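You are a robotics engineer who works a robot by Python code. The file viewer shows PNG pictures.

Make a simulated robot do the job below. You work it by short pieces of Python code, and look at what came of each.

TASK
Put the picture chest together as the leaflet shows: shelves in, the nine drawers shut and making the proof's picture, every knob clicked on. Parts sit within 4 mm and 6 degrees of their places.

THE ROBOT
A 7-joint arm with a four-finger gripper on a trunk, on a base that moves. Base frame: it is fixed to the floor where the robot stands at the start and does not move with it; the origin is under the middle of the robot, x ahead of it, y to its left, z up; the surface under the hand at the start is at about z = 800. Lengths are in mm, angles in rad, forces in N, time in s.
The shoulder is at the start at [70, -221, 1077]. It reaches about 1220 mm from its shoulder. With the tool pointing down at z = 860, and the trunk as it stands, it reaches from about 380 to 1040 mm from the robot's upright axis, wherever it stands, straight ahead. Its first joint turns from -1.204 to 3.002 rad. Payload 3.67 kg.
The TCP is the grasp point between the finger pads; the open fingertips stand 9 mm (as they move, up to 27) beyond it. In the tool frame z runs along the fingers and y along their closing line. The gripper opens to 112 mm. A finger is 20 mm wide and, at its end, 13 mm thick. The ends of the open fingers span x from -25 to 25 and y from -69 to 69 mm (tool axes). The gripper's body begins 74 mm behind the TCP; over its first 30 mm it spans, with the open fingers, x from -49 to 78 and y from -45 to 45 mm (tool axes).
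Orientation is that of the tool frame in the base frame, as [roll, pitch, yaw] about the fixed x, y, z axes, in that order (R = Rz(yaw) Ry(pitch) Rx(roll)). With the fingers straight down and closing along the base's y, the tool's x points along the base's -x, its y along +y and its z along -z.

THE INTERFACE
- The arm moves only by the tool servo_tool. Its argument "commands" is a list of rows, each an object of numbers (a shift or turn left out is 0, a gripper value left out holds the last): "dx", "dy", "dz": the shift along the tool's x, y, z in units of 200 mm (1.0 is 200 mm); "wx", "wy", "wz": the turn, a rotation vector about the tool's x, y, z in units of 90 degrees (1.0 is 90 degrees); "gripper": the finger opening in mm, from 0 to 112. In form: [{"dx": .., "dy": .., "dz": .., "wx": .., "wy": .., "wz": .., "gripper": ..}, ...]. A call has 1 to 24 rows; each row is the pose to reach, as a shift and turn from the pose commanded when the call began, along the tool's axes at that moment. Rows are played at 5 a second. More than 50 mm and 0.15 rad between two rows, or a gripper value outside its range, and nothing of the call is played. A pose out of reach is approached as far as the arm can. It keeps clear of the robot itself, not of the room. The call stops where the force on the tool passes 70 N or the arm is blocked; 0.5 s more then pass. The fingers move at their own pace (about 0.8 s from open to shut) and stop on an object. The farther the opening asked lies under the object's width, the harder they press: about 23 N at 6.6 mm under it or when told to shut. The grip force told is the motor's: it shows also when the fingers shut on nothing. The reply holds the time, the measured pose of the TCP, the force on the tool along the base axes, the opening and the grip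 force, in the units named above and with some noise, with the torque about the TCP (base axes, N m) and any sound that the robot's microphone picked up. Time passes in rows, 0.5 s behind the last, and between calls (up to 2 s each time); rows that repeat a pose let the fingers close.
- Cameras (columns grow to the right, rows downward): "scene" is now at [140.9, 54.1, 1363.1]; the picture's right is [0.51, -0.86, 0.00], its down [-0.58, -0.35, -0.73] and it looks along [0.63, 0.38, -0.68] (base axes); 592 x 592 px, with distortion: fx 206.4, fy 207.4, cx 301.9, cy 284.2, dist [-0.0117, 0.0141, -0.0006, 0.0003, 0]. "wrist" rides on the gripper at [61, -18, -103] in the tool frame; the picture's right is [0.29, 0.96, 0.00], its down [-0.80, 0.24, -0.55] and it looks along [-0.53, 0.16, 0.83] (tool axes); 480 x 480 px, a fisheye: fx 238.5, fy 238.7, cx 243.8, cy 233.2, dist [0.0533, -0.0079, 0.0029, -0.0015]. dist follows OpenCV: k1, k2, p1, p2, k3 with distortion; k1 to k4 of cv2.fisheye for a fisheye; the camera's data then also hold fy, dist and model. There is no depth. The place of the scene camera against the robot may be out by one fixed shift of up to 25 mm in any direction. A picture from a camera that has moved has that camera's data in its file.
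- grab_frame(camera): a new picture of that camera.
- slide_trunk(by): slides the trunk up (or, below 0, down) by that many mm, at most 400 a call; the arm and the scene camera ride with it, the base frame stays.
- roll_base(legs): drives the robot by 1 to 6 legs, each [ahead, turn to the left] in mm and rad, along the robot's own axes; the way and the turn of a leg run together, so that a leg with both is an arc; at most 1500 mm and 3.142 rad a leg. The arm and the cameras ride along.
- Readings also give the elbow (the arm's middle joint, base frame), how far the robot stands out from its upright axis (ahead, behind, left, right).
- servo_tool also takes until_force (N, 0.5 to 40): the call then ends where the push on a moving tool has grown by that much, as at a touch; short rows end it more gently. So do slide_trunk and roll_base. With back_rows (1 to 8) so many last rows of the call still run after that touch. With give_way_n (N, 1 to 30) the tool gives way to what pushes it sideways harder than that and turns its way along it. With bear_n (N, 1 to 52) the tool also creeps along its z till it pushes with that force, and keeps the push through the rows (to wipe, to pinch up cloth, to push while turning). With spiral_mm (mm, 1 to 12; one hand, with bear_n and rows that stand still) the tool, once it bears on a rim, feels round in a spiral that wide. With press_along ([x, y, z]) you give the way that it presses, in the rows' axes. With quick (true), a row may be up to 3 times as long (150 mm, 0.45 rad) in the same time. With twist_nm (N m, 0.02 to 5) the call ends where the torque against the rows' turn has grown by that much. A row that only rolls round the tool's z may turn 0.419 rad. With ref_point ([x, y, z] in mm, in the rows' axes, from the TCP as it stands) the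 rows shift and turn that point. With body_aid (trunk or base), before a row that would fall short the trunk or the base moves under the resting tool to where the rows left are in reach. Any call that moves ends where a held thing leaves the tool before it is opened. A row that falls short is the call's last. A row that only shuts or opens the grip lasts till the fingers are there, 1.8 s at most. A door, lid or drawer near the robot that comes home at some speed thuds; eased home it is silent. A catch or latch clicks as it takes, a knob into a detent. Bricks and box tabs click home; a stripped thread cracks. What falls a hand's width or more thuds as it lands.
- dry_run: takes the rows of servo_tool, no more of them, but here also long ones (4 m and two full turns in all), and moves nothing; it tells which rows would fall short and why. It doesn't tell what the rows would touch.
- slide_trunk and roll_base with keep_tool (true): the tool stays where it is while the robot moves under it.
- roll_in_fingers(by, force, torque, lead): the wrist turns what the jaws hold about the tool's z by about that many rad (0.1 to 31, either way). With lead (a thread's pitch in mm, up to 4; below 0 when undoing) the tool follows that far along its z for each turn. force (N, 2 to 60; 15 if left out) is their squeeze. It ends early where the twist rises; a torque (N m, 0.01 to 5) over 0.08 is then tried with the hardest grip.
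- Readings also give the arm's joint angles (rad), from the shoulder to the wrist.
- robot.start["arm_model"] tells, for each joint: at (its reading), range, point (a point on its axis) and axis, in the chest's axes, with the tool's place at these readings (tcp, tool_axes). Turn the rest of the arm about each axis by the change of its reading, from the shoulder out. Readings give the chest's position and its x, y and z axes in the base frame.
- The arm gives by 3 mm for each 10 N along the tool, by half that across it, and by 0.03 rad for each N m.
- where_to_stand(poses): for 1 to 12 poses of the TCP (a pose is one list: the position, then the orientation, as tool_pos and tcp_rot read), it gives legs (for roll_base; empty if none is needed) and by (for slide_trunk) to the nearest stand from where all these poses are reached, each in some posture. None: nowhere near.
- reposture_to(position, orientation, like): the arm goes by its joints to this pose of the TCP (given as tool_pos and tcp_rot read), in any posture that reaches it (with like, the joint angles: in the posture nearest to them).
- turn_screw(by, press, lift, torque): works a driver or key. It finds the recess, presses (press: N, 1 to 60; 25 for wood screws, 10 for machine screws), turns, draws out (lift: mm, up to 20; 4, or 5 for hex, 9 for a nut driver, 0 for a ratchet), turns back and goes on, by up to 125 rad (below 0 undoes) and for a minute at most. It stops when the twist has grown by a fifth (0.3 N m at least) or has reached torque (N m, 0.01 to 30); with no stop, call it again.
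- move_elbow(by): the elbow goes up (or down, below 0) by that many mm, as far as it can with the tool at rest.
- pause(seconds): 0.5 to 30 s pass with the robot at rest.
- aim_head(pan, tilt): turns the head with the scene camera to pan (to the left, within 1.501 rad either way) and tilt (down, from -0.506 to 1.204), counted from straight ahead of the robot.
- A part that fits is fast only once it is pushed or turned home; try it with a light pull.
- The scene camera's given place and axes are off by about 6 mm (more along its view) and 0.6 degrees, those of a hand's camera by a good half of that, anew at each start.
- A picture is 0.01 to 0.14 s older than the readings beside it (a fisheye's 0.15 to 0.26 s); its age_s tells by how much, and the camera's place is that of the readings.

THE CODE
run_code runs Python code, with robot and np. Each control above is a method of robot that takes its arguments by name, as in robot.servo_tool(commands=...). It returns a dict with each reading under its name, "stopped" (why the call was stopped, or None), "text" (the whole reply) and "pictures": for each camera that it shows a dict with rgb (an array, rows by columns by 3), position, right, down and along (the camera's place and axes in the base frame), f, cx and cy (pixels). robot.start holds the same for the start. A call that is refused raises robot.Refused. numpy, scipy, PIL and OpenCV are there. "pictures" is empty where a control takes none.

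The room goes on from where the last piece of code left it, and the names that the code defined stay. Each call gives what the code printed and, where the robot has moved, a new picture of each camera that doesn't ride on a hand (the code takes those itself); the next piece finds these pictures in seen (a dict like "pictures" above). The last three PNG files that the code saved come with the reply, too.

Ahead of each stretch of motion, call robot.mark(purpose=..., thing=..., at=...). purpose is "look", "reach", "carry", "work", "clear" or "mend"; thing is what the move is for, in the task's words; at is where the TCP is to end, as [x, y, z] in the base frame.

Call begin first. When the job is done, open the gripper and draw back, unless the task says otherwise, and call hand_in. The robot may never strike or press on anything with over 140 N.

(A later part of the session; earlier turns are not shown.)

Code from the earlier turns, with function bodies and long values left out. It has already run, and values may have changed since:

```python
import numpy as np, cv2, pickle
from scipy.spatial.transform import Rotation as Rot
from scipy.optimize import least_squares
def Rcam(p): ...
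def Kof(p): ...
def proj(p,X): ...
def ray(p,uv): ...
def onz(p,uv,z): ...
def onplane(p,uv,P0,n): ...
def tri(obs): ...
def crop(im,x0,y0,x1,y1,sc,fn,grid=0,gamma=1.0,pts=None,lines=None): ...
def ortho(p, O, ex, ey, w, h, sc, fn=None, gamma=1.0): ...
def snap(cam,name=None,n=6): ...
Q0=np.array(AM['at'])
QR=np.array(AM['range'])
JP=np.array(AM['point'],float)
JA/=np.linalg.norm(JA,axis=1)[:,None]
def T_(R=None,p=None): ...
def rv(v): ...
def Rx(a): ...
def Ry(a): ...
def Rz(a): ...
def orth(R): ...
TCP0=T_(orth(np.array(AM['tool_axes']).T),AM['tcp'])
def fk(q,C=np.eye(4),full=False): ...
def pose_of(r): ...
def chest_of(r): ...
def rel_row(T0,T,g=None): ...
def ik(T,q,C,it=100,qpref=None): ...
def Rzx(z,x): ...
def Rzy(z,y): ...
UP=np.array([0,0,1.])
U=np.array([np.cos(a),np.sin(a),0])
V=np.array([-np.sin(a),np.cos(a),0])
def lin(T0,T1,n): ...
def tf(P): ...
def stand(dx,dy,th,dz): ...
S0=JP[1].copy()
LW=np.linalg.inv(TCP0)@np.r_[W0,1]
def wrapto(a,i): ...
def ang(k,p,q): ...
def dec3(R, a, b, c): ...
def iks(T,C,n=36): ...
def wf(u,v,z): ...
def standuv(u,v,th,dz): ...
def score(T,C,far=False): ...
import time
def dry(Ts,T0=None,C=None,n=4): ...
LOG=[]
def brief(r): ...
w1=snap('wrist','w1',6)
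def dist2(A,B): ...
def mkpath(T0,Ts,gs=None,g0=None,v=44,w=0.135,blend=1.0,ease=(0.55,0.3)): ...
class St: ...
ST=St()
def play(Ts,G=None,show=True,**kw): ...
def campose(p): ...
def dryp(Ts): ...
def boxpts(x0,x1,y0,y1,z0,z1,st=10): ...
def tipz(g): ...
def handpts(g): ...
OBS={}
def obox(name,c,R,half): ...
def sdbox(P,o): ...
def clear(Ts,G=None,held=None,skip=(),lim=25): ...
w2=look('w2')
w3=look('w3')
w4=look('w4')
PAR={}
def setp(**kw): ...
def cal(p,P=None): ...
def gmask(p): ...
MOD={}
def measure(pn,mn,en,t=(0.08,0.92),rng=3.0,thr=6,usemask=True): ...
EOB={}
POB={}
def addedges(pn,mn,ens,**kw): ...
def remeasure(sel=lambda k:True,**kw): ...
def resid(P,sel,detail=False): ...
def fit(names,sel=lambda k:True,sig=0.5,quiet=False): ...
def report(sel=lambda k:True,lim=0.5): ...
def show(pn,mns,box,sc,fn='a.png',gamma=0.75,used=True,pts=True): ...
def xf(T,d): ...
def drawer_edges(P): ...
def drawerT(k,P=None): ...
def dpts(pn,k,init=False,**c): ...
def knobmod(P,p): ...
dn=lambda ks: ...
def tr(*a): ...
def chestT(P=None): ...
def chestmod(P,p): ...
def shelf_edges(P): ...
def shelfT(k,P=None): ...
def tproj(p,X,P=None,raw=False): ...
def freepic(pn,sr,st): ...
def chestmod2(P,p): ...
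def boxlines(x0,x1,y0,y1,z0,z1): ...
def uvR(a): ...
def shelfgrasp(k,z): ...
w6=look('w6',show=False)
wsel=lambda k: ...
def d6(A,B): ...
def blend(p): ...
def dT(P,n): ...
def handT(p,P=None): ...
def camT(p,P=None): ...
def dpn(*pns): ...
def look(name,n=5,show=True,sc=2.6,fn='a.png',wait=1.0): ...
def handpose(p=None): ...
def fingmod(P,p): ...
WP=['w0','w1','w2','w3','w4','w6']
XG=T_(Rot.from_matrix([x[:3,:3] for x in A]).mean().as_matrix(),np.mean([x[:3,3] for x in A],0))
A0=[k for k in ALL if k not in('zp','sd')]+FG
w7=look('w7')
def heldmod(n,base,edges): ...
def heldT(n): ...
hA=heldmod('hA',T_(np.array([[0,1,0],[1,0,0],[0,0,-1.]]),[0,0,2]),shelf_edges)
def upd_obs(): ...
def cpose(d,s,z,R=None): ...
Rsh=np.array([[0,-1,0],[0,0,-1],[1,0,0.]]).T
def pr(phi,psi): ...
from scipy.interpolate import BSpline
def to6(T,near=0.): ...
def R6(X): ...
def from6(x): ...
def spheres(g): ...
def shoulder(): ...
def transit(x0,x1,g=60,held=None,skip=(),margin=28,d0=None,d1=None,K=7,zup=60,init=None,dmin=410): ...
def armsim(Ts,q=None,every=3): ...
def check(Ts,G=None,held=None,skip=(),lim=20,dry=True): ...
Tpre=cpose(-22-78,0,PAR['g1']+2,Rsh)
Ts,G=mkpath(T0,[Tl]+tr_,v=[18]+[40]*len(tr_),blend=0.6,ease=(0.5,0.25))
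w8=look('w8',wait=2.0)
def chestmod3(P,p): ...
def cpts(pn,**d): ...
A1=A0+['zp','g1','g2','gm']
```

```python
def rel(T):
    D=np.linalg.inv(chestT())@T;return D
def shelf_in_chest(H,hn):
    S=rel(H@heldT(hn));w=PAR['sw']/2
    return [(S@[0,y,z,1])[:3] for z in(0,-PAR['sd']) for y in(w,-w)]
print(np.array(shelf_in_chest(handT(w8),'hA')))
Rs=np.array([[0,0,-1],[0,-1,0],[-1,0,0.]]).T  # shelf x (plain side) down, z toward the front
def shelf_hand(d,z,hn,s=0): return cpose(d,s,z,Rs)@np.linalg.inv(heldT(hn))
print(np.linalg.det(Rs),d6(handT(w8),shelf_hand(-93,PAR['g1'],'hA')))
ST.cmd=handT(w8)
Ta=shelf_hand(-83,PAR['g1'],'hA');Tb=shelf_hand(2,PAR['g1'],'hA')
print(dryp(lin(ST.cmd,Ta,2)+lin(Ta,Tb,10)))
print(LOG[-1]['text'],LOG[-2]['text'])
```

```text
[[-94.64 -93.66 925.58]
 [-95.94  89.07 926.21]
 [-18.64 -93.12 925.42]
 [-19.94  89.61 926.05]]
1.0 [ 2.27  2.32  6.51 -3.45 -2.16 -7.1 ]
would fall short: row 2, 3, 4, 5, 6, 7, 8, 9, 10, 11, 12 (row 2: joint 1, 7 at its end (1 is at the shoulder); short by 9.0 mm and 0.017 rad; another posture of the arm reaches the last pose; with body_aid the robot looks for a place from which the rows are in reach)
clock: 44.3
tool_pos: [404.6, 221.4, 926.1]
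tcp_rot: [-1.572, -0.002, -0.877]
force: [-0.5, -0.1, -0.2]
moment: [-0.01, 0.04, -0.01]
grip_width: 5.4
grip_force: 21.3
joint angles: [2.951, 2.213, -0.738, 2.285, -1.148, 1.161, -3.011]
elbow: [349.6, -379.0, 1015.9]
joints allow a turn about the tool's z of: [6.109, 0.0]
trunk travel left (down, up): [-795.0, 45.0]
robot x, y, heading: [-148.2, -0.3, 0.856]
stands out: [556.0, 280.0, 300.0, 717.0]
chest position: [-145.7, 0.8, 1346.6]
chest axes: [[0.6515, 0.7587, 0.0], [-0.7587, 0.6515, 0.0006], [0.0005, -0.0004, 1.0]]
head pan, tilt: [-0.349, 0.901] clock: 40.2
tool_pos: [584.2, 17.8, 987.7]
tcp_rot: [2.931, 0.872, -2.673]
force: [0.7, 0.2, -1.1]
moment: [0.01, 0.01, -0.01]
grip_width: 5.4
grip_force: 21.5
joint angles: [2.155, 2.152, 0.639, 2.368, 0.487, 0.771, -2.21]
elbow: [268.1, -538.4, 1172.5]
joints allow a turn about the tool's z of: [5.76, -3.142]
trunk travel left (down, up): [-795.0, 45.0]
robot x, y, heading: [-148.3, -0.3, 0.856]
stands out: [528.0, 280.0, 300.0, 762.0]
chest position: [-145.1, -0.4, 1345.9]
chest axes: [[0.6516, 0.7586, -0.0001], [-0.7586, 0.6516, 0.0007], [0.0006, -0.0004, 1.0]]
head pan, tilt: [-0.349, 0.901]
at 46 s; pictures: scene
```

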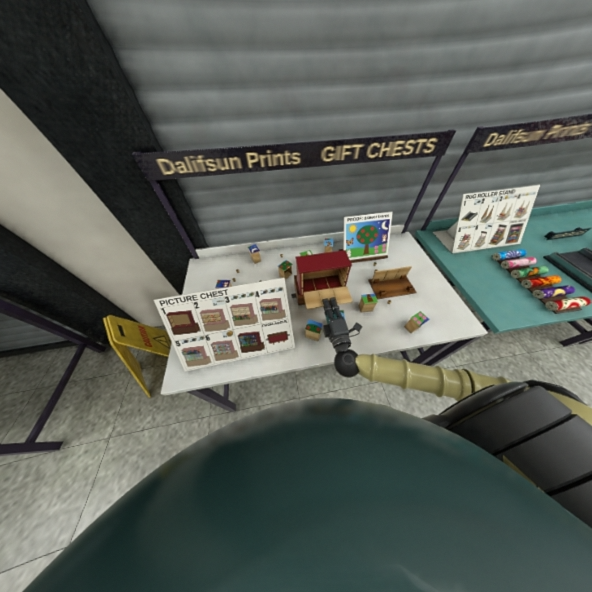

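```python
C=chest_of(ST.r);QR0=QR.copy();QR=QR+[-.1,.1]
for q,m,E in iks(ST.cmd,C,48):
    if q[5]>0 and E[2]>900 and tf(E)[1]<-100:print(q,tf(E))
QR=QR0
print(tf(shoulder()))
```

```text
[ 1.56  0.36  0.17  2.29 -0.25  2.25 -1.89] [ -42.34 -106.99 1303.44]
[ 1.53  0.47  0.24  2.29 -0.38  2.21 -2.04] [ -56.18 -161.48 1292.48]
[ 1.49  0.58  0.32  2.29 -0.51  2.16 -2.18] [ -76.17 -213.23 1278.22]
[ 1.44  0.69  0.42  2.29 -0.62  2.1  -2.3 ] [-101.97 -261.35 1260.93]
[ 1.37  0.79  0.53  2.29 -0.71  2.02 -2.41] [-133.13 -305.03 1240.88]
[ 1.28  0.89  0.66  2.29 -0.8   1.94 -2.5 ] [-169.13 -343.51 1218.42]
[ 1.15  0.97  0.83  2.29 -0.87  1.84 -2.59] [-209.34 -376.14 1193.95]
[ 0.98  1.04  1.04  2.29 -0.93  1.75 -2.67] [-253.08 -402.35 1167.87]
[ 0.76  1.09  1.29  2.29 -0.99  1.65 -2.74] [-299.6  -421.71 1140.63]
[ 0.51  1.1   1.57  2.29 -1.03  1.54 -2.81] [-348.11 -433.87 1112.7 ]
[ 0.26  1.08  1.86  2.29 -1.07  1.44 -2.87] [-397.77 -438.64 1084.56]
[ 0.05  1.04  2.11  2.29 -1.11  1.33 -2.92] [-447.73 -435.92 1056.69]
[-0.12  0.97  2.32  2.29 -1.14  1.22 -2.98] [-497.14 -425.77 1029.56]
[ 3.02  2.17 -0.83  2.29 -1.14  1.22 -2.98] [-497.14 -425.77 1029.56]
[-0.25  0.89  2.48  2.29 -1.16  1.1  -3.04] [-545.16 -408.35 1003.64]
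[ 2.89  2.26 -0.66  2.29 -1.16  1.1  -3.04] [-545.16 -408.35 1003.64]
[-0.35  0.79  2.62  2.29 -1.18  0.99 -3.09] [-590.96 -383.98  979.38]
[ 2.79  2.35 -0.53  2.29 -1.18  0.99 -3.09] [-590.96 -383.98  979.38]
[ 2.72  2.45 -0.41  2.29 -1.19  0.88  3.13] [-633.76 -353.06  957.18]
[ 2.67  2.56 -0.32  2.29 -1.19  0.76  3.07] [-672.83 -316.12  937.43]
[-553.78  -15.86 1346.58]
at 46 s; pictures: none, as the robot has not moved
```

```python
Ts_carry=Ts
def track(Ts,q,C,T0,w=np.ones(7),k=0.0,qp=None,sub=3,pw=1):
    q=np.array(q,float);Q=[];P0=T0
    for T in Ts:
        for t in lin(P0,T,sub):
            for it in range(3):
                F,P,A=fk(q,C,True)
                e=np.r_[(t[:3,3]-F[:3,3])/300,Rot.from_matrix(t[:3,:3]@F[:3,:3].T).as_rotvec()]
                J=np.r_[np.cross(A,F[:3,3]-P).T/300,A.T];Wi=np.diag(1/w)
                Jp=Wi@J.T@np.linalg.inv(J@Wi@J.T+1e-5*np.eye(6));dq=Jp@e
                if it==0 and k:dq=dq+(np.eye(7)-Jp@J)@(k*((QR.mean(1) if qp is None else qp)-q))/sub
                q=q+dq
        P0=T;Q.append(q)
    return np.array(Q)
segs=[(w1,w2),(w2,w3),(w3,w4),(w4,w6),(w6,w7)]
for a,b in segs:
    Q=track(lin(a['hand'],b['hand'],8),a['read']['joint angles'],chest_of(b['read']),a['hand']);print(Q[-1],np.array(b['read']['joint angles']))
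Q=track(Ts_carry,w7['read']['joint angles'],chest_of(w8['read']),w7['hand']);print(Q[14],LOG[-2]['joint angles']);print(Q[-1],LOG[-1]['joint angles'])
def best_flip(T,C,flip=True):
    b=(-9,None)
    for q,m,E in iks(T,C,120):
        if q[5]>0 and (q[1]>1.6)==flip and E[2]>900 and m.min()>b[0]:b=(round(m.min(),2),q)
    return b
C=chest_of(ST.r)
for nm,G_ in [('dz-100',T_(None,[0,0,-100])),('dz-50',T_(None,[0,0,-50])),('dz45',T_(None,[0,0,45])),('fwd60',T_(None,[60,0,0])),('fwd100',T_(None,[100,0,0])),('turn.2',T_(Rz(.2))),('turn.35',T_(Rz(.35))),('turn.5',T_(Rz(.5)))]:
    print(nm,[best_flip(t,C@G_) for t in(Ta,Tb)])
```

```text
[ 2.28  0.88  0.72  2.39  1.7   1.09 -1.69] [ 2.28  0.88  0.72  2.38  1.7   1.09 -1.69]
[ 2.24  1.16  0.48  2.39  1.24  1.04 -1.55] [ 2.25  1.16  0.47  2.39  1.24  1.04 -1.55]
[ 2.4   1.56  0.42  1.83  1.48  1.26 -1.11] [ 2.44  1.57  0.38  1.83  1.48  1.26 -1.11]
[ 2.33  1.47  0.32  1.82  1.52  1.07 -1.09] [ 2.33  1.47  0.32  1.82  1.51  1.07 -1.09]
[ 2.24  1.41  0.31  1.79  1.54  0.97 -1.07] [ 2.24  1.41  0.31  1.79  1.54  0.97 -1.07]
[ 2.16  2.16  0.64  2.37  0.49  0.77 -2.21] [2.155, 2.152, 0.639, 2.368, 0.487, 0.771, -2.21]
[ 2.66  2.6  -0.29  2.29 -1.18  0.73 -3.24] [2.951, 2.213, -0.738, 2.285, -1.148, 1.161, -3.011]
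dz-100 [(np.float64(-0.0), array([ 2.9 ,  2.26, -0.52,  2.47, -0.95,  1.12,  3.01])), (-9, None)]
dz-50 [(np.float64(0.02), array([ 2.76,  2.45, -0.38,  2.38, -1.04,  0.91,  2.98])), (-9, None)]
dz45 [(np.float64(0.02), array([ 2.95,  2.27, -0.73,  2.19, -1.2 ,  1.12, -2.97])), (np.float64(-0.09), array([ 2.95,  2.44, -0.51,  2.08, -1.12,  0.87, -3.09]))]
fwd60 [(np.float64(0.03), array([ 2.91,  2.15, -0.81,  2.35, -1.21,  1.26, -2.98])), (np.float64(-0.04), array([ 2.75,  2.54, -0.32,  2.25, -1.11,  0.77,  3.04]))]
fwd100 [(np.float64(0.06), array([ 2.9 ,  2.1 , -0.91,  2.38, -1.27,  1.34, -2.94])), (np.float64(0.01), array([ 2.96,  2.16, -0.76,  2.3 , -1.14,  1.19, -2.98]))]
turn.2 [(np.float64(0.12), array([ 2.79,  2.06, -0.65,  2.33, -1.14,  1.38, -2.88])), (np.float64(0.08), array([ 2.89,  2.1 , -0.56,  2.23, -1.02,  1.25, -2.9 ]))]
turn.35 [(np.float64(0.16), array([ 2.44,  2.12, -0.33,  2.35, -1.19,  1.4 , -2.83])), (np.float64(0.25), array([ 2.7 ,  1.95, -0.49,  2.26, -1.  ,  1.44, -2.74]))]
turn.5 [(np.float64(0.15), array([ 2.63,  1.79, -0.77,  2.37, -1.06,  1.86, -2.56])), (np.float64(0.23), array([ 2.26,  2.14, -0.03,  2.28, -1.08,  1.35, -2.75]))]
at 46 s; pictures: none, as the robot has not moved
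```

```python
B0=np.array([-148.2,-0.3,0.])
def turnG(a,adv=0):
    h=0.856;d=adv*np.array([np.cos(h+a/2),np.sin(h+a/2),0]);return T_(Rz(a),B0+d-Rz(a)@B0)
for a,adv in [(0.15,0),(0.2,0),(0.25,0),(0.3,0),(0.35,0),(0.2,60)]:
    L=[np.linalg.inv(turnG(a*s,adv*s))@ST.cmd for s in np.arange(1,9)/8];Gi=np.linalg.inv(turnG(a,adv))
    L+=[Gi@t for t in lin(ST.cmd,Ta,2)+lin(Ta,Tb,8)]
    Q=track(L,ST.r['joint angles'],C,ST.cmd)
    print(a,adv,Q[7],Q[-1],dryp(L)[:150])
```

```text
0.15 0 [ 2.8   2.11 -0.66  2.32 -1.17  1.32 -2.9 ] [ 2.96  2.13 -0.62  2.21 -1.02  1.21 -2.94] every row is in reach
0.2 0 [ 2.75  2.07 -0.64  2.33 -1.17  1.38 -2.86] [ 2.9   2.08 -0.59  2.23 -1.02  1.26 -2.89] every row is in reach
0.25 0 [ 2.7   2.04 -0.62  2.34 -1.17  1.44 -2.82] [ 2.84  2.04 -0.56  2.24 -1.02  1.32 -2.84] every row is in reach
0.3 0 [ 2.64  2.   -0.6   2.34 -1.17  1.5  -2.78] [ 2.77  1.99 -0.53  2.25 -1.01  1.38 -2.79] every row is in reach
0.35 0 [ 2.58  1.97 -0.58  2.35 -1.16  1.57 -2.74] [ 2.7   1.94 -0.5   2.26 -1.    1.45 -2.74] every row is in reach
0.2 60 [ 2.65  2.04 -0.68  2.38 -1.27  1.46 -2.82] [ 2.79  2.03 -0.6   2.3  -1.1   1.35 -2.84] every row is in reach
at 46 s; pictures: scene
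```

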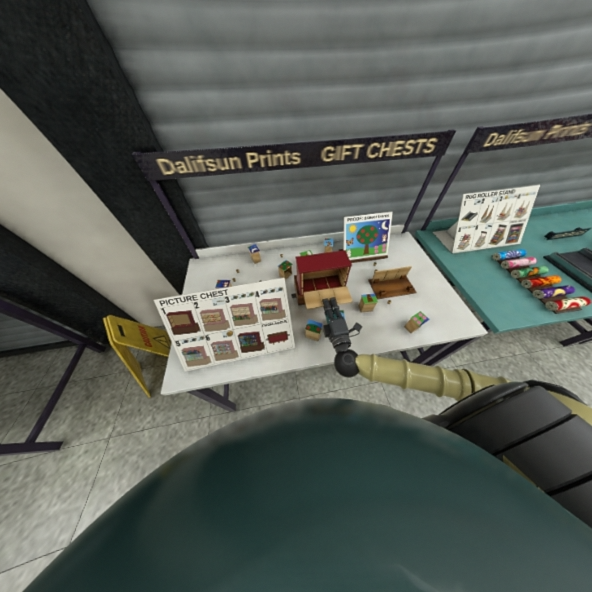

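```python
robot.mark(purpose='mend',thing='shelf (free the arm joints that are at their ends)',at=ST.cmd[:3,3].tolist())
r=robot.roll_base(legs=[[0,0.22]],keep_tool=True);LOG.append(r);ST.r=r;brief(r);print(r['robot x, y, heading'])
ST.cmd=handpose()
Ta=shelf_hand(-85,PAR['g1'],'hA')
robot.mark(purpose='carry',thing='shelf',at=Ta[:3,3].tolist())
r=play(lin(ST.cmd,Ta,3));w9=look('w9',wait=2.0,show=False)
def chest_edges_like(pn,src):
    for k,o in list(EOB.items()):
        if k[0]==src and k[1] in('chest','hA','hB'):EOB[(pn,)+k[1:]]=dict(kw=o['kw'],pts=None)
chest_edges_like('w9','w8')
for rg in(4,2.5,2):
    remeasure(lambda k:k[0]=='w9',rng=rg);fit(dpn('w9'),lambda k:k[0]=='w9')
report(lambda k:k[0]=='w9')
print(np.array(shelf_in_chest(handT(w9),'hA')))
show('w9',['chest','hA'],(100,0,420,270),4.6,'a.png',pts=False)
```

```text
{'clock': 49.0, 'stopped': None, 'force': [-0.6, -0.1, -1.4], 'moment': [0.02, 0.01, 0.01], 'grip_width': 5.4, 'grip_force': 21.6} 
  uvz [-98.31   7.3  926.5 ] q [2.733, 2.053, -0.634, 2.334, -1.164, 1.4, -2.85] elbow [-410.73 -430.97 1096.2 ]
[-147.0, 1.7, 1.076]
{'clock': 50.1, 'stopped': None, 'force': [0.3, 1.5, -0.6], 'moment': [-0.01, -0.01, -0.02], 'grip_width': 5.4, 'grip_force': 22.3} 
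  uvz [-84.9   11.15 932.7 ] q [2.763, 2.065, -0.625, 2.328, -1.143, 1.393, -2.873] elbow [-407.06 -430.75 1090.2 ]
   joints allow a turn about the tool's z of : [6.109, -0.175]
w9 hand [-84.87  11.06 932.47] hand-cmd [ 1.15 -0.72  0.1  -0.23 -2.58 -4.58] F [0.2, -0.3, 0.1] g 5.4
w9rx=-0.24(1.04) w9ry=0.06(1.09) w9rz=1.11(0.80) w9tx=-0.62(0.14) w9ty=0.84(0.17) w9tz=0.83(0.15) | rms 0.10
w9rx=0.05(1.03) w9ry=-0.22(1.08) w9rz=0.92(0.80) w9tx=-0.65(0.14) w9ty=0.88(0.17) w9tz=0.67(0.14) | rms 0.10
w9rx=0.04(1.03) w9ry=-0.22(1.08) w9rz=0.92(0.80) w9tx=-0.65(0.14) w9ty=0.87(0.17) w9tz=0.68(0.14) | rms 0.10
    ('w9', 'chest', 'linL') 22 mean 0.13 sd 0.64
[[-83.56 -91.46 931.58]
 [-82.77  91.27 931.7 ]
 [ -7.56 -91.79 931.78]
 [ -6.77  90.94 931.9 ]]
at 52 s; pictures: scene, a.png
```

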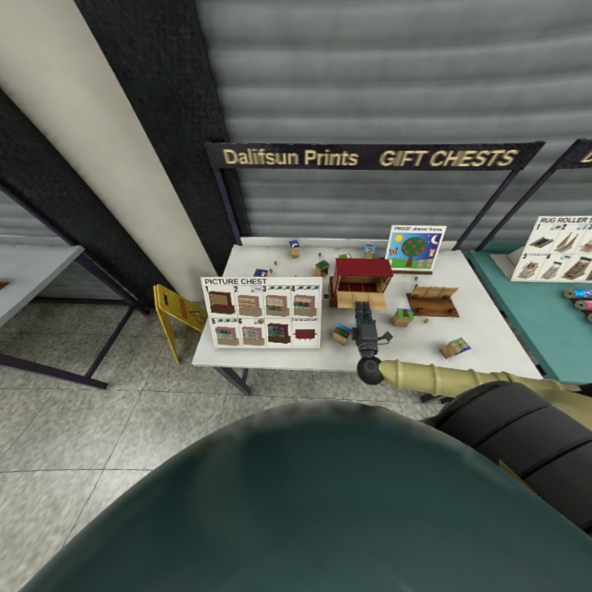

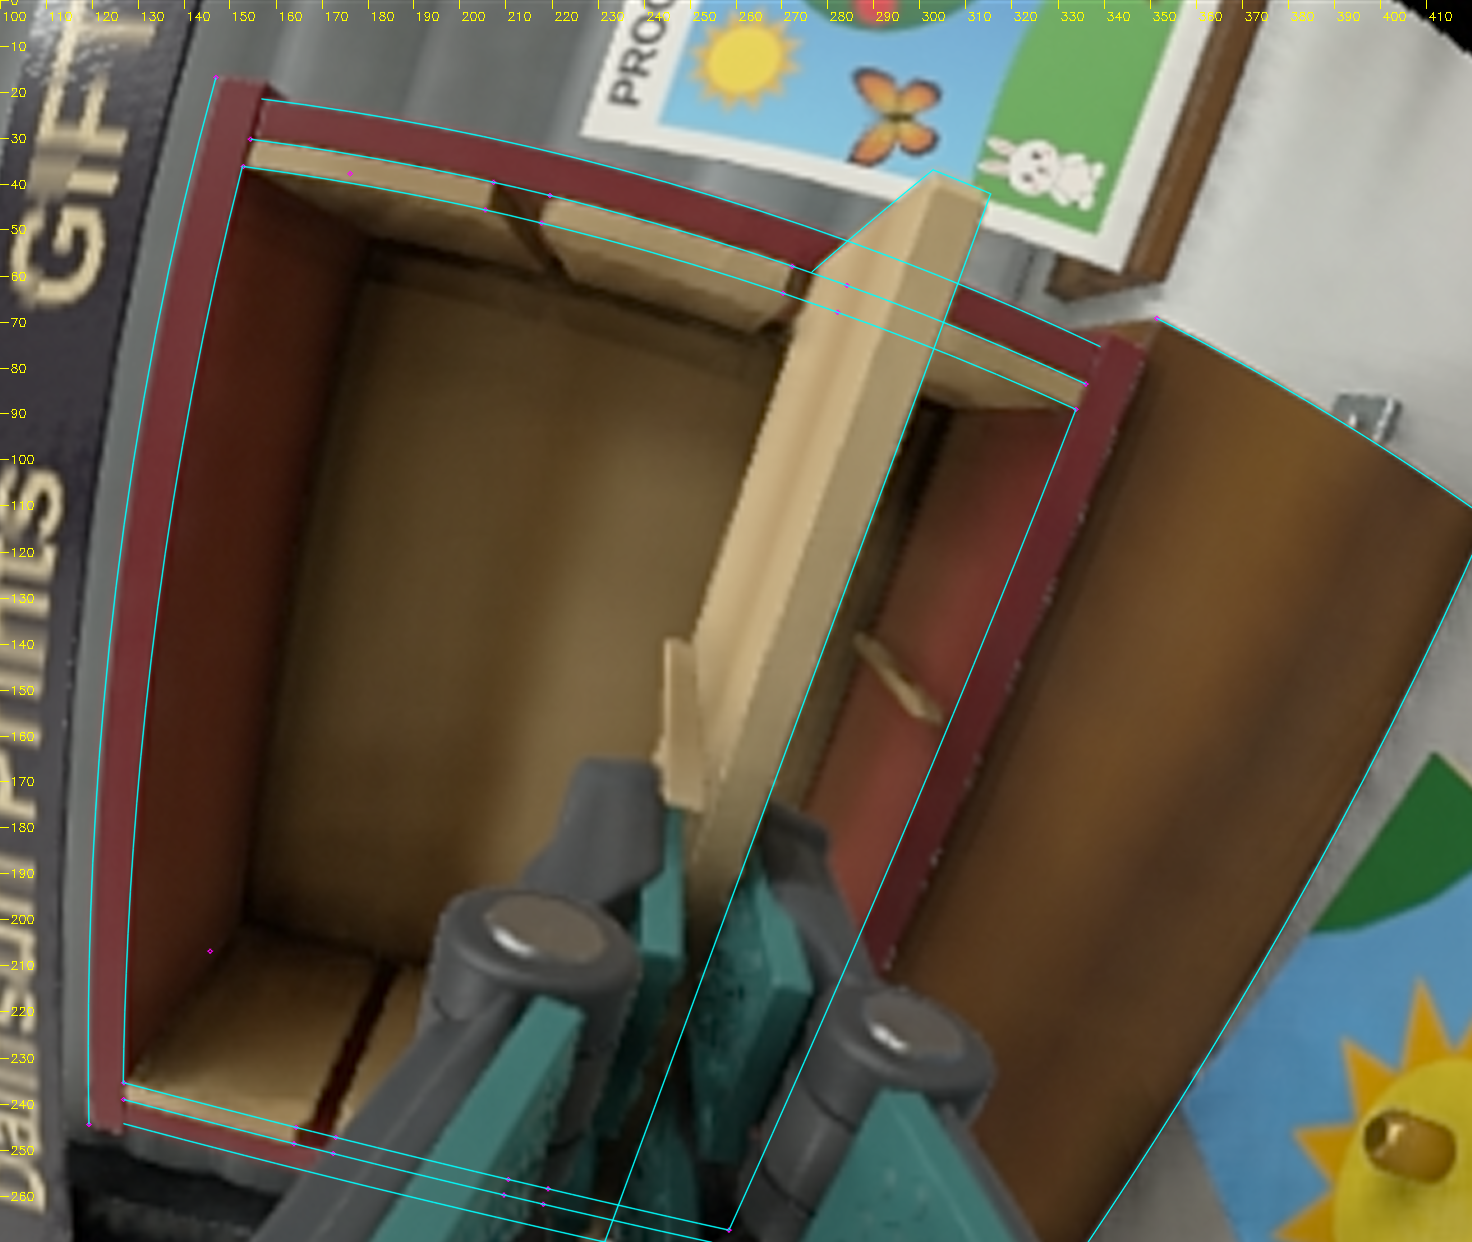

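```python
ST.cmd=handT(w9)
Ta=shelf_hand(-78,PAR['g1'],'hA');Tb=shelf_hand(8,PAR['g1'],'hA')
robot.mark(purpose='work',thing='shelf',at=shelf_hand(3.5,PAR['g1'],'hA')[:3,3].tolist())
r=play([Ta]+lin(Ta,Tb,17),until_force=10)
print(r['text'])
print(np.array(shelf_in_chest(ST.cmd,'hA')))
w10=look('w10',wait=0.5)
```

```text
{'clock': 56.4, 'stopped': "stopped in row 18: the force on the tool changed by as much as was asked; the commanded pose now lies on the row's line, as far along as the tool got", 'force': [-0.5, -0.4, -0.1], 'moment': [-0.01, 0.03, 0.06], 'grip_width': 5.4, 'grip_force': 21.4} 
  uvz [  0.47  12.83 932.9 ] q [2.848, 2.098, -0.527, 2.227, -1.03, 1.243, -2.894] elbow [-391.02 -416.5  1072.  ]
   stopped in row 18 : the force on the tool changed by as much as was asked; the commanded pose now lies on the row's line, as far along as the tool got
   joints allow a turn about the tool's z of : [6.109, -0.175]
clock: 56.4
tool_pos: [477.2, 284.2, 932.9]
tcp_rot: [-1.569, 0.0, -0.879]
force: [-0.5, -0.4, -0.1]
moment: [-0.01, 0.03, 0.06]
grip_width: 5.4
grip_force: 21.4
joint angles: [2.848, 2.098, -0.527, 2.227, -1.03, 1.243, -2.894]
elbow: [448.2, -296.1, 1072.0]
joints allow a turn about the tool's z of: [6.109, -0.175]
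trunk travel left (down, up): [-795.0, 45.0]
robot x, y, heading: [-147.0, 1.7, 1.074]
stands out: [580.0, 280.0, 300.0, 760.0]
chest position: [-145.9, 0.9, 1346.6]
chest axes: [[0.4735, 0.8808, 0.0001], [-0.8808, 0.4735, 0.0004], [0.0003, -0.0003, 1.0]]
head pan, tilt: [-0.349, 0.901]
stopped in row 18: the force on the tool changed by as much as was asked; the commanded pose now lies on the row's line, as far along as the tool got
[[  1.67 -91.2  931.91]
 [  0.61  91.54 932.09]
 [ 77.67 -90.76 931.96]
 [ 76.61  91.98 932.15]]
w10 hand [  0.2   12.69 932.27] hand-cmd [ 0.08  0.1   0.31 -1.74  0.54  0.96] F [0.7, -1.2, -1.1] g 5.4
at 57 s; pictures: scene, a.png
```

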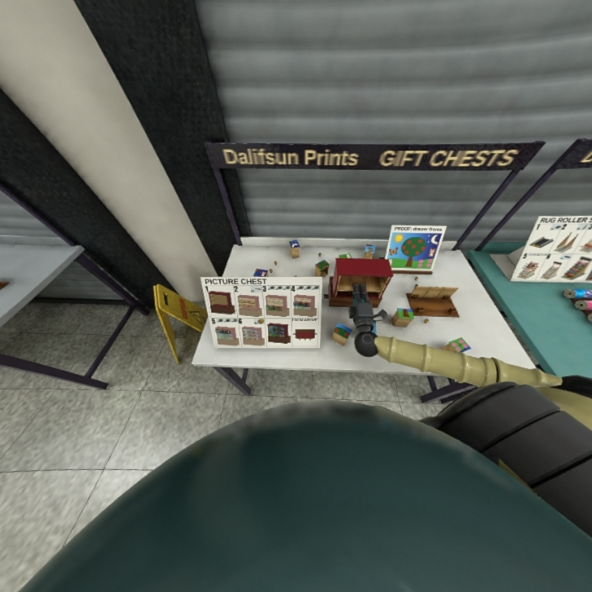

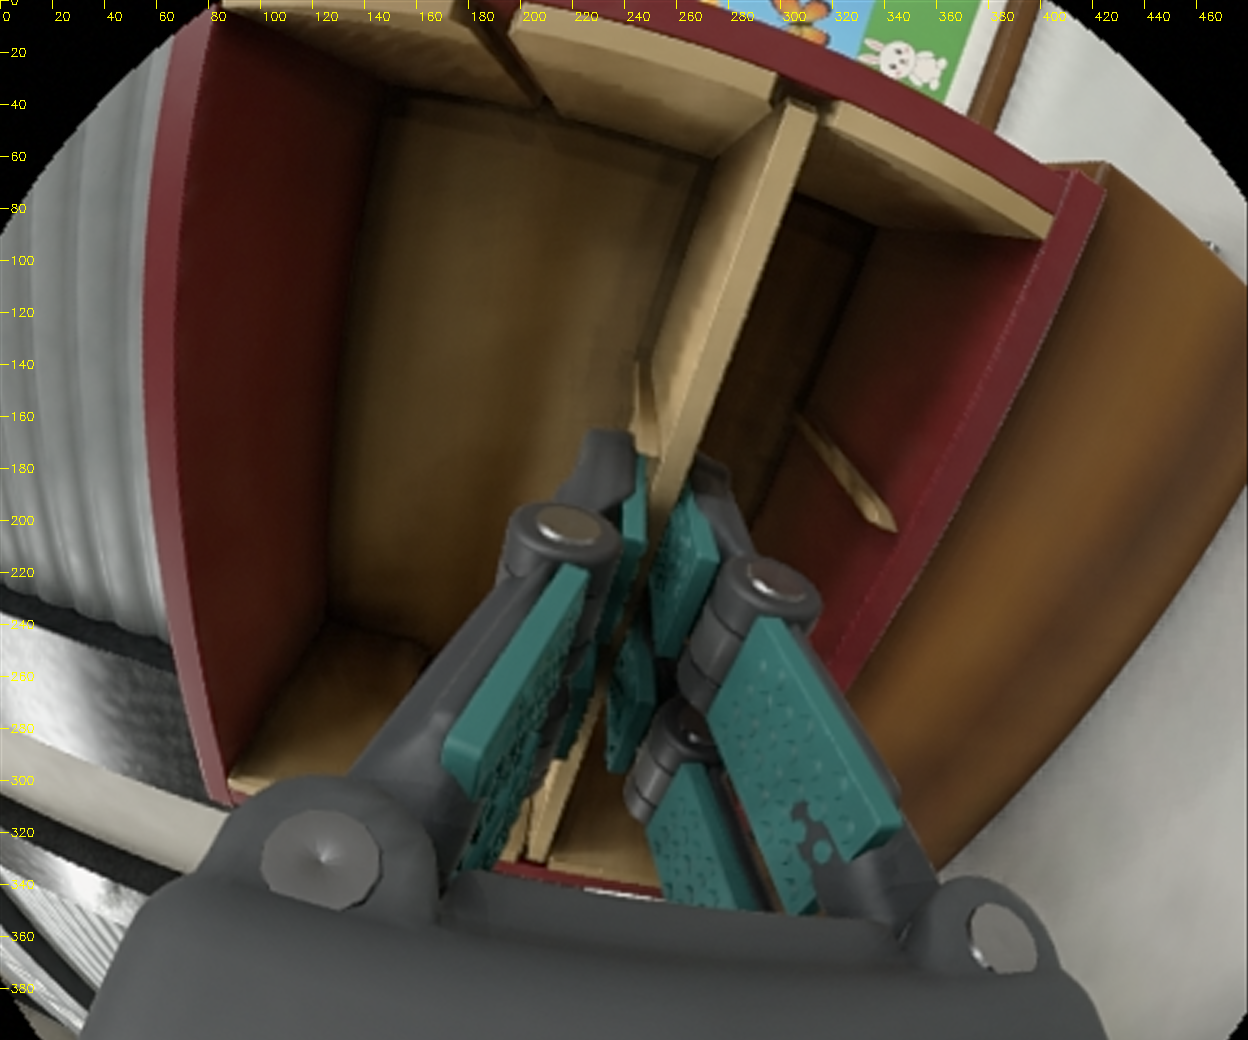

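```python
T1=ST.cmd@T_(None,[0,0,2.0])
robot.mark(purpose='work',thing='shelf',at=T1[:3,3].tolist())
r=play([T1,T1,T1]);print(np.array(shelf_in_chest(pose_of(r),'hA')))
addedges('w10','chest',['plR',('floor',.03,.5),('outR',.03,.45),('inR',.03,.3),('inL',.85,.97),('topF',.15,.97),('ceil',.1,.97),('linR',.03,.3),('flR',.1,.8)])
addedges('w10','hA',[('frontp',.62,.97),('endL',.3,.7)])
for rg in(5,2.5,2):
    remeasure(lambda k:k[0]=='w10',rng=rg);fit(dpn('w10'),lambda k:k[0]=='w10',quiet=rg>2)
report(lambda k:k[0]=='w10')
print(np.array(shelf_in_chest(handT(w10),'hA')))
show('w10',['chest','hA'],(160,0,440,130),5,'a.png',pts=False);show('w10',['chest','hA'],(50,270,270,360),6.5,'b.png',pts=False)
```

```text
{'clock': 57.5, 'stopped': None, 'force': [-2.9, -3.6, -1.6], 'moment': [-0.09, 0.0, 0.05], 'grip_width': 5.4, 'grip_force': 21.5} 
  uvz [  2.29  13.15 933.  ] q [2.85, 2.094, -0.527, 2.229, -1.025, 1.241, -2.894] elbow [-392.04 -414.11 1074.3 ]
   mean force : [-3.99, -3.2, -0.92]
   joints allow a turn about the tool's z of : [6.109, -0.175]
[[  4.12 -90.65 933.14]
 [  2.52  92.08 932.93]
 [ 80.12 -89.98 933.17]
 [ 78.51  92.75 932.96]]
w10rx=0.13(1.14) w10ry=0.02(1.08) w10rz=0.71(0.88) w10tx=-0.39(0.07) w10ty=0.99(0.10) w10tz=0.44(0.11) | rms 0.13
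[[  2.29 -90.71 931.32]
 [  1.06  92.03 931.32]
 [ 78.29 -90.19 931.34]
 [ 77.06  92.54 931.34]]
at 58 s; pictures: scene, a.png, b.png
```

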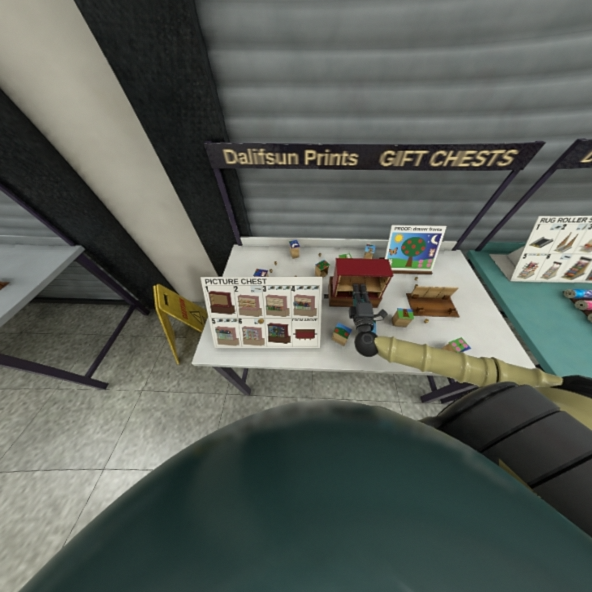

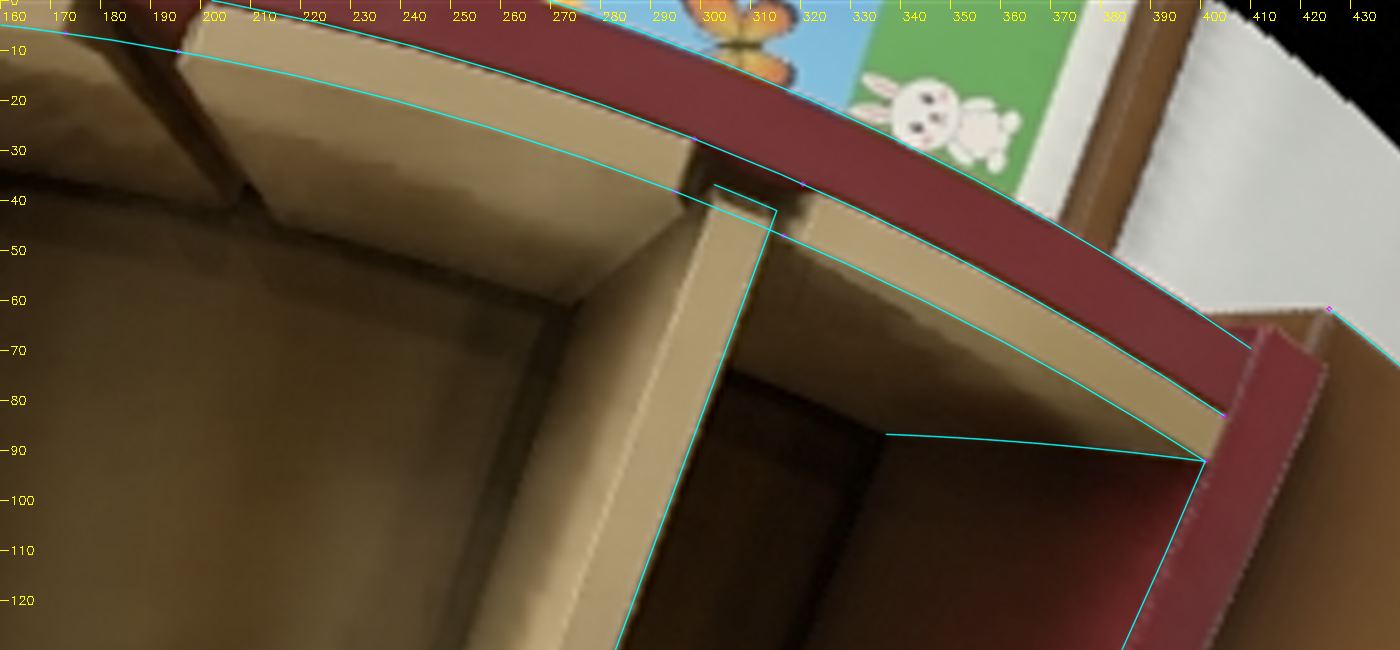

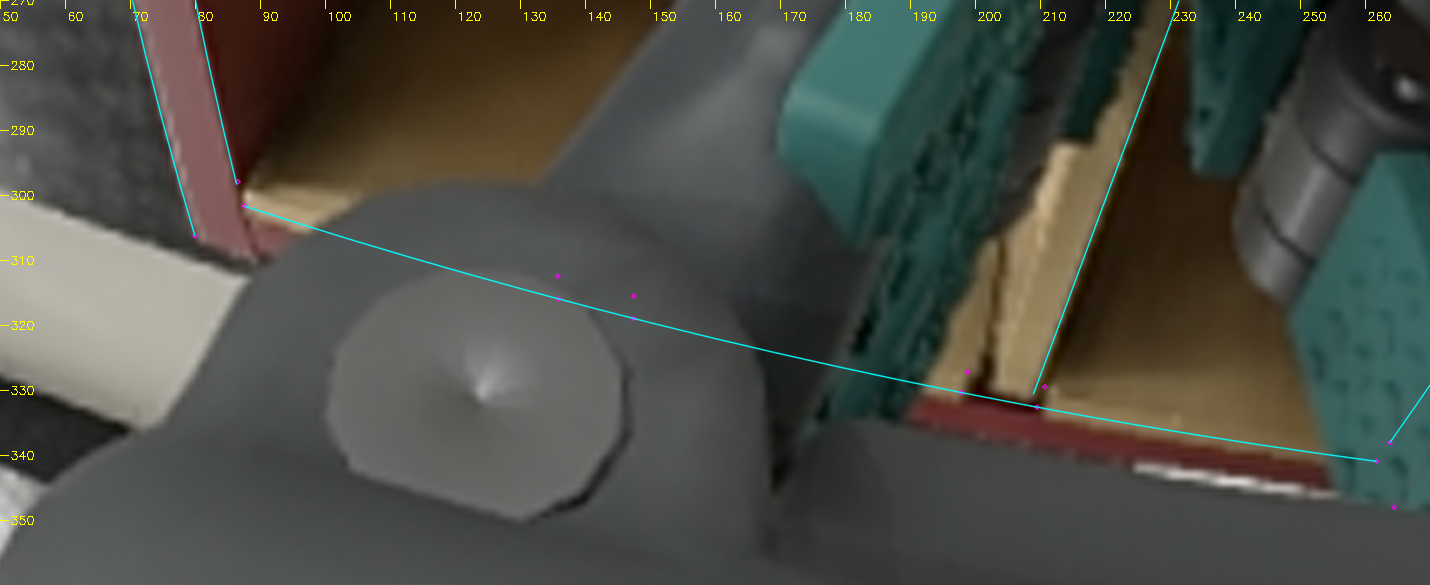

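```python
def lin6(x0,x1,n,bump=np.zeros(3)): return [from6(x0+(x1-x0)*s+np.r_[np.asarray(bump)*4*s*(1-s),0,0,0]) for s in np.arange(1,n+1)/n]
C=chest_of(ST.r);qn=np.array(ST.r['joint angles']);B0=np.array([-147.0,1.7,0])
Tout=ST.cmd@T_(None,[0,-20,-75])
q1=track(lin(ST.cmd,Tout,4),qn,C,ST.cmd)[-1];print(q1)
def marg(Q): return np.minimum(Q-QR[:,0],QR[:,1]-Q).min(0)
Rsh2=np.array([[0,1,0],[0,0,1],[1,0,0.]]).T
for hd in[0.86,0.75,0.65,0.55]:
    a=hd-1.074;G_=T_(Rz(a),B0-Rz(a)@B0);C2=G_@C;T2=G_@Tout
    for ps in(90,270):
        Tp=shelfgrasp('B',915)@T_(Rz(np.radians(ps-90)))
        Q=track(lin6(to6(T2,-1.57),to6(Tp,np.radians(ps)),16,-50*U+30*UP-40*V),q1,C2,T2,sub=2)
        Ti=cpose(-100,0,979,Rsh if ps==90 else Rsh2)
        Q2=track(lin6(to6(Tp,np.radians(ps)),to6(Ti,np.radians(ps-180)),16,-50*U+30*UP-40*V)+lin(Ti,Ti@T_(None,[0,0,100]),3),Q[-1],C2,Tp,sub=2)
        print(hd,ps,'pick',Q[-1],'m',marg(Q).min().round(2),'| ins',Q2[-1],marg(Q2))
```

```text
[ 2.73  2.07 -0.54  2.36 -1.11  1.35 -2.91]
0.86 90 pick [ 1.89  0.16 -0.76  1.63  1.16 -0.74  0.27] m 0.06 | ins [ 1.62 -0.57 -0.47  2.25  3.77 -1.77 -3.95] [ 0.68 -0.18  1.88  0.02 -1.04  0.05 -0.95]
0.86 270 pick [3.47 2.71 0.47 1.63 0.24 2.12 1.26] m -0.51 | ins [ 2.83  2.85 -0.09  2.26 -0.71  0.53 -0.67] [-0.42 -0.37  2.04  0.02  2.03 -0.07  1.88]
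0.75 90 pick [ 2.    1.07  0.5   1.59  1.82  0.9  -1.2 ] m 0.07 | ins [ 1.66  0.6   0.46  2.22 -0.46  1.84 -2.27] [ 0.59  0.99  2.11  0.04  1.2  -0.06  0.68]
0.75 270 pick [ 3.65  2.95  0.53  1.59 -0.12  2.11  1.01] m -0.68 | ins [ 2.89  2.98 -0.13  2.22 -0.52  0.45 -0.96] [-0.61 -0.46  2.04  0.04  2.27 -0.09  2.04]
0.65 90 pick [ 3.65  2.4  -0.27  1.54  0.82  1.86 -1.44] m -0.68 | ins [ 3.29  2.41 -0.8   2.18 -0.87  0.93 -3.3 ] [-0.59  0.15  1.75  0.08  1.86  0.23 -0.29]
0.65 270 pick [ 3.77  3.13  0.58  1.54 -0.37  2.05  0.86] m -0.8 | ins [ 2.93  3.07 -0.17  2.18 -0.35  0.42 -1.22] [-0.73 -0.59  2.    0.08  2.48 -0.05  1.78]
0.55 90 pick [ 3.71  2.62 -0.19  1.48  0.59  1.96 -1.58] m -0.74 | ins [ 3.32  2.53 -0.81  2.14 -0.84  0.84 -3.4 ] [-0.67 -0.01  1.75  0.11  1.9   0.1  -0.4 ]
0.55 270 pick [ 3.85  3.28  0.62  1.48 -0.54  1.98  0.77] m -0.89 | ins [ 2.96  3.14 -0.22  2.14 -0.19  0.4  -1.43] [-0.82 -0.76  1.97  0.11  2.42  0.02  1.57]
at 58 s; pictures: none, as the robot has not moved
```

```python
lib8=r'''
def skew(a): return np.array([[0,-a[2],a[1]],[a[2],0,-a[0]],[-a[1],a[0],0]])
JK=np.array([skew(a) for a in JA]);JK2=JK@JK
def bfk(q,C):
    n=len(q);R=np.broadcast_to(C[:3,:3],(n,3,3));t=np.broadcast_to(C[:3,3],(n,3));P=np.empty((n,7,3));A=np.empty((n,7,3));d=q-Q0;s=np.sin(d);c=1-np.cos(d)
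    for i in range(7):
        P[:,i]=R@JP[i]+t;A[:,i]=R@JA[i]
        R=R@(np.eye(3)+s[:,i,None,None]*JK[i]+c[:,i,None,None]*JK2[i]);t=P[:,i]-R@JP[i]
    return R@TCP0[:3,:3],R@TCP0[:3,3]+t,P,A
def bstep(q,C,Rt,pt):
    R,p,P,A=bfk(q,C);M=Rt@R.transpose(0,2,1)
    e=np.c_[(pt-p)/300,0.5*np.stack([M[:,2,1]-M[:,1,2],M[:,0,2]-M[:,2,0],M[:,1,0]-M[:,0,1]],1)]
    J=np.concatenate([np.cross(A,p[:,None]-P)/300,A],2)
    dq=(J@np.linalg.solve(J.transpose(0,2,1)@J+2e-4*np.eye(6),e[...,None]))[...,0]
    return q+dq,P
def btrack(q0,C,R,p):
    # R: (B,N,3,3), p: (B,N,3)
    q=np.tile(q0,(len(R),1));Q=[];E=[]
    for i in range(R.shape[1]):
        if i:
            Rm=R[:,i-1]+R[:,i];Rm=Rm@(1.5*np.eye(3)-0.125*Rm.transpose(0,2,1)@Rm)*0.5
            q,_=bstep(q,C,Rm,(p[:,i-1]+p[:,i])/2)
        q,_=bstep(q,C,R[:,i],p[:,i]);q,P=bstep(q,C,R[:,i],p[:,i]);Q.append(q);E.append(P[:,3])
    return np.stack(Q,1),np.stack(E,1)
def transit(x0,x1,g=60,held=None,skip=(),margin=26,d0=None,d1=None,K=7,zup=40,init=None,dmin=405,q0=None,C=None,qm=0.15,tail=(),qend=None,iters=30,g1=None,verbose=False):
    C=chest_of(ST.r) if C is None else C;q0=np.array(ST.r['joint angles']) if q0 is None else q0
    N=30;S=np.array([spheres(x) for x in np.linspace(g,g if g1 is None else g1,N)])
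    if held is not None:S=np.concatenate([S,np.tile(np.c_[held,np.full(len(held),3.)],(N,1,1))],1)
    ob=[o for k,o in OBS.items() if k not in skip]
    kn=np.r_[[0]*3,np.linspace(0,1,K-2),[1]*3];B=BSpline.design_matrix(np.linspace(0,1,N),kn,3).toarray()
    gre=np.array([kn[i+1:i+4].mean() for i in range(K)]);sh=(C@np.r_[S0,1])[:3];W=np.array([1,1,1,320,320,320.])
    X0=x0+gre[:,None]*(x1-x0);X0[1:-1,2]+=zup
    if init is not None:X0[1:-1,:len(init)]+=init
    tl=np.array(list(tail)).reshape(-1,4,4)
    def F(Y):
        b=len(Y);Cp=np.tile(X0,(b,1,1));Cp[:,1:-1]+=Y.reshape(b,-1,6)/W;X=B@Cp;R=R6(X.reshape(-1,6)).reshape(b,N,3,3)
        P=np.einsum('bnij,nsj->bnsi',R,S[...,:3])+X[:,:,None,:3]
        Q,E=btrack(q0,C,np.concatenate([R,np.tile(tl[:,:3,:3],(b,1,1,1))],1),np.concatenate([X[...,:3],np.tile(tl[:,:3,3],(b,1,1))],1))
        Fo=P[:,:,:1]+np.array([.15,.3,.45,.6,.8,1.])[:,None]*(E[:,:N,None]-P[:,:,:1]);P=np.concatenate([P,Fo],2);rad=np.c_[S[...,3],np.full((N,6),62.)]
        pen=np.zeros(P.shape[:3])
        for o in ob:
            q=np.abs((P[0]-o[0])@o[1])-o[2];d=np.linalg.norm(np.maximum(q,0),axis=2)-rad;m=d<margin+3
            if b>40:m[:]=True
            if not m.any():continue
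            q=np.abs((P[:,m]-o[0])@o[1])-o[2];d=np.linalg.norm(np.maximum(q,0),axis=2)+np.minimum(q.max(2),0)-rad[m]
            pen[:,m]+=np.maximum(margin-d,0)**2
        wd=np.linalg.norm(P[:,:,0]-sh,axis=2);D=np.diff(X*W,axis=1);mq=np.minimum(Q-QR[:,0],QR[:,1]-Q);qq=np.full(7,qm);qq[3]=0.05
        r=[D*0.5,np.diff(D,axis=1)*3,np.sqrt(pen+1e-9)*1.5,np.maximum(dmin-wd,0)*3,np.maximum(wd-988,0)*2,np.maximum(qq-mq,0)*300,np.diff(Q,axis=1)*60]
        if qend is not None:r.append((Q[:,-1]-qend[0])*qend[1])
        for dd,v in((d0,Cp[:,1]-Cp[:,0]),(d1,Cp[:,-1]-Cp[:,-2])):
            if dd is not None:
                v=v*W;dd=np.r_[dd,0,0,0];r.append((v-dd*np.maximum(v@dd,10)[:,None])*0.8)
        return np.concatenate([x.reshape(b,-1) for x in r],1)
    n=(K-2)*6
    def jac(y):
        r=F(np.r_[y[None],y+0.05*np.eye(n)]);return ((r[1:]-r[0])/0.05).T
    s=least_squares(lambda y:F(y[None])[0],np.zeros(n),jac,max_nfev=iters,x_scale=20,ftol=1e-3)
    if verbose:print(' cost',round(s.cost))
    ST.cost=s.cost
    Cp=X0.copy();Cp[1:-1]+=s.x.reshape(-1,6)/W
    return [from6(x) for x in (BSpline.design_matrix(np.linspace(0,1,40),kn,3).toarray()@Cp)[1:]]
def armsim(Ts,q=None,C=None,T0=None,show=True):
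    C=chest_of(ST.r) if C is None else C;q=np.array(ST.r['joint angles']) if q is None else q
    A=np.array([ST.cmd if T0 is None else T0]+list(Ts));Q,E=btrack(q,C,A[None,:,:3,:3],A[None,:,:3,3]);Q=Q[0];E=E[0];Wp=(A@LW)[:,:3]
    Fp=(Wp[:,None]+np.linspace(0.1,1,14)[:,None]*(E-Wp)[:,None]).reshape(-1,3);best=min((round(sdbox(Fp,o).min()-55),k) for k,o in OBS.items())
    if show:print(' sim margins',np.minimum(Q-QR[:,0],QR[:,1]-Q).min(0),'end',Q[-1],'elbow',tf(E[-1]).round(),'forearm',best,'maxdq %.2f'%np.abs(np.diff(Q,axis=0)).max())
    return Q
'''
open('lib8.py','w').write(lib8);exec(lib8)
Tout=ST.cmd@T_(None,[0,-15,-75])
q1=armsim(lin(ST.cmd,Tout,4))[-1]
CAND={}
for hd in[0.8]:
    a=hd-1.074;G_=T_(Rz(a),B0-Rz(a)@B0);C2=G_@C;T2=G_@Tout
    print(clear([T_(Rz(a*s),B0-Rz(a*s)@B0)@Tout for s in np.linspace(0,1,10)],[24]*10,lim=30))
    for ps in(90,270):
        Tp=shelfgrasp('B',918)@T_(Rz(np.radians(ps-90)))
        for ini in([-40,-60,30,0,0,0],[0,-80,20,0,0,-1.0],[-40,-60,30,-.3,.3,-1.0]):
            t0=time.time();tr_=transit(to6(T2,-1.57),to6(Tp,np.radians(ps)),g=24,g1=50,q0=q1,C=C2,init=np.array(ini),d1=-UP,skip=('shelfB',),verbose=True)
            Ts,G=mkpath(T2,tr_,v=40,blend=0.6);print(hd,ps,len(Ts),round(time.time()-t0));Q=armsim(Ts,q1,C2,T2);CAND[hd,ps,tuple(ini)]=(ST.cost,tr_,Q[-1])
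```

```text
sim margins [0.12 0.47 2.02 0.17 1.75 0.66 0.1 ] end [ 2.73  2.07 -0.55  2.35 -1.12  1.35 -2.9 ] elbow [-416. -431. 1089.] forearm (52, 'sun') maxdq 0.03
[(24.5, 'body', 'topmid_peg', 0), (25.1, 'links', 'sun_peg', 1), (26.5, 'body', 'sun_peg', 0), (26.8, 'body', 'topmid', 0), (26.9, 'body', 'sun', 0), (29.9, 'links', 'sun', 0)]
 cost 7219
0.8 90 26 2
 sim margins [0.24 0.49 2.02 0.13 1.05 0.66 0.1 ] end [ 2.08  1.13  0.41  1.61  1.81  0.89 -1.19] elbow [-292. -456. 1434.] forearm (132, 'table') maxdq 0.14
 cost 7272
0.8 90 26 2
 sim margins [-0.49  0.44  2.02  0.13  1.75  0.29  0.1 ] end [ 3.46  2.13 -0.23  1.61  1.05  1.71 -1.31] elbow [-397. -442. 1090.] forearm (132, 'table') maxdq 0.14
 cost 7220
0.8 90 26 2
 sim margins [0.24 0.49 2.02 0.13 1.05 0.66 0.1 ] end [ 2.09  1.12  0.41  1.61  1.81  0.89 -1.19] elbow [-292. -456. 1434.] forearm (132, 'table') maxdq 0.14
 cost 138798
0.8 270 48 5
 sim margins [-0.5  -0.01  2.02 -0.05  1.75 -0.05  0.1 ] end [3.46 2.57 0.25 1.61 0.49 2.05 1.47] elbow [-364. -288.  946.] forearm (70, 'flowers') maxdq 0.27
 cost 28519
0.8 270 49 2
 sim margins [-0.46  0.14  2.02  0.11  1.75  0.05  0.1 ] end [3.43 2.42 0.11 1.61 0.7  1.96 1.62] elbow [-383. -348.  984.] forearm (102, 'flowers_peg') maxdq 0.23
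 cost 172024
0.8 270 52 3
 sim margins [-0.45  0.27  2.02  0.03  1.67  0.14 -0.06] end [ 3.42  2.29 -0.02  1.61  0.86  1.86  1.72] elbow [-393. -394. 1026.] forearm (132, 'table') maxdq 0.21
at 58 s; pictures: none, as the robot has not moved
```

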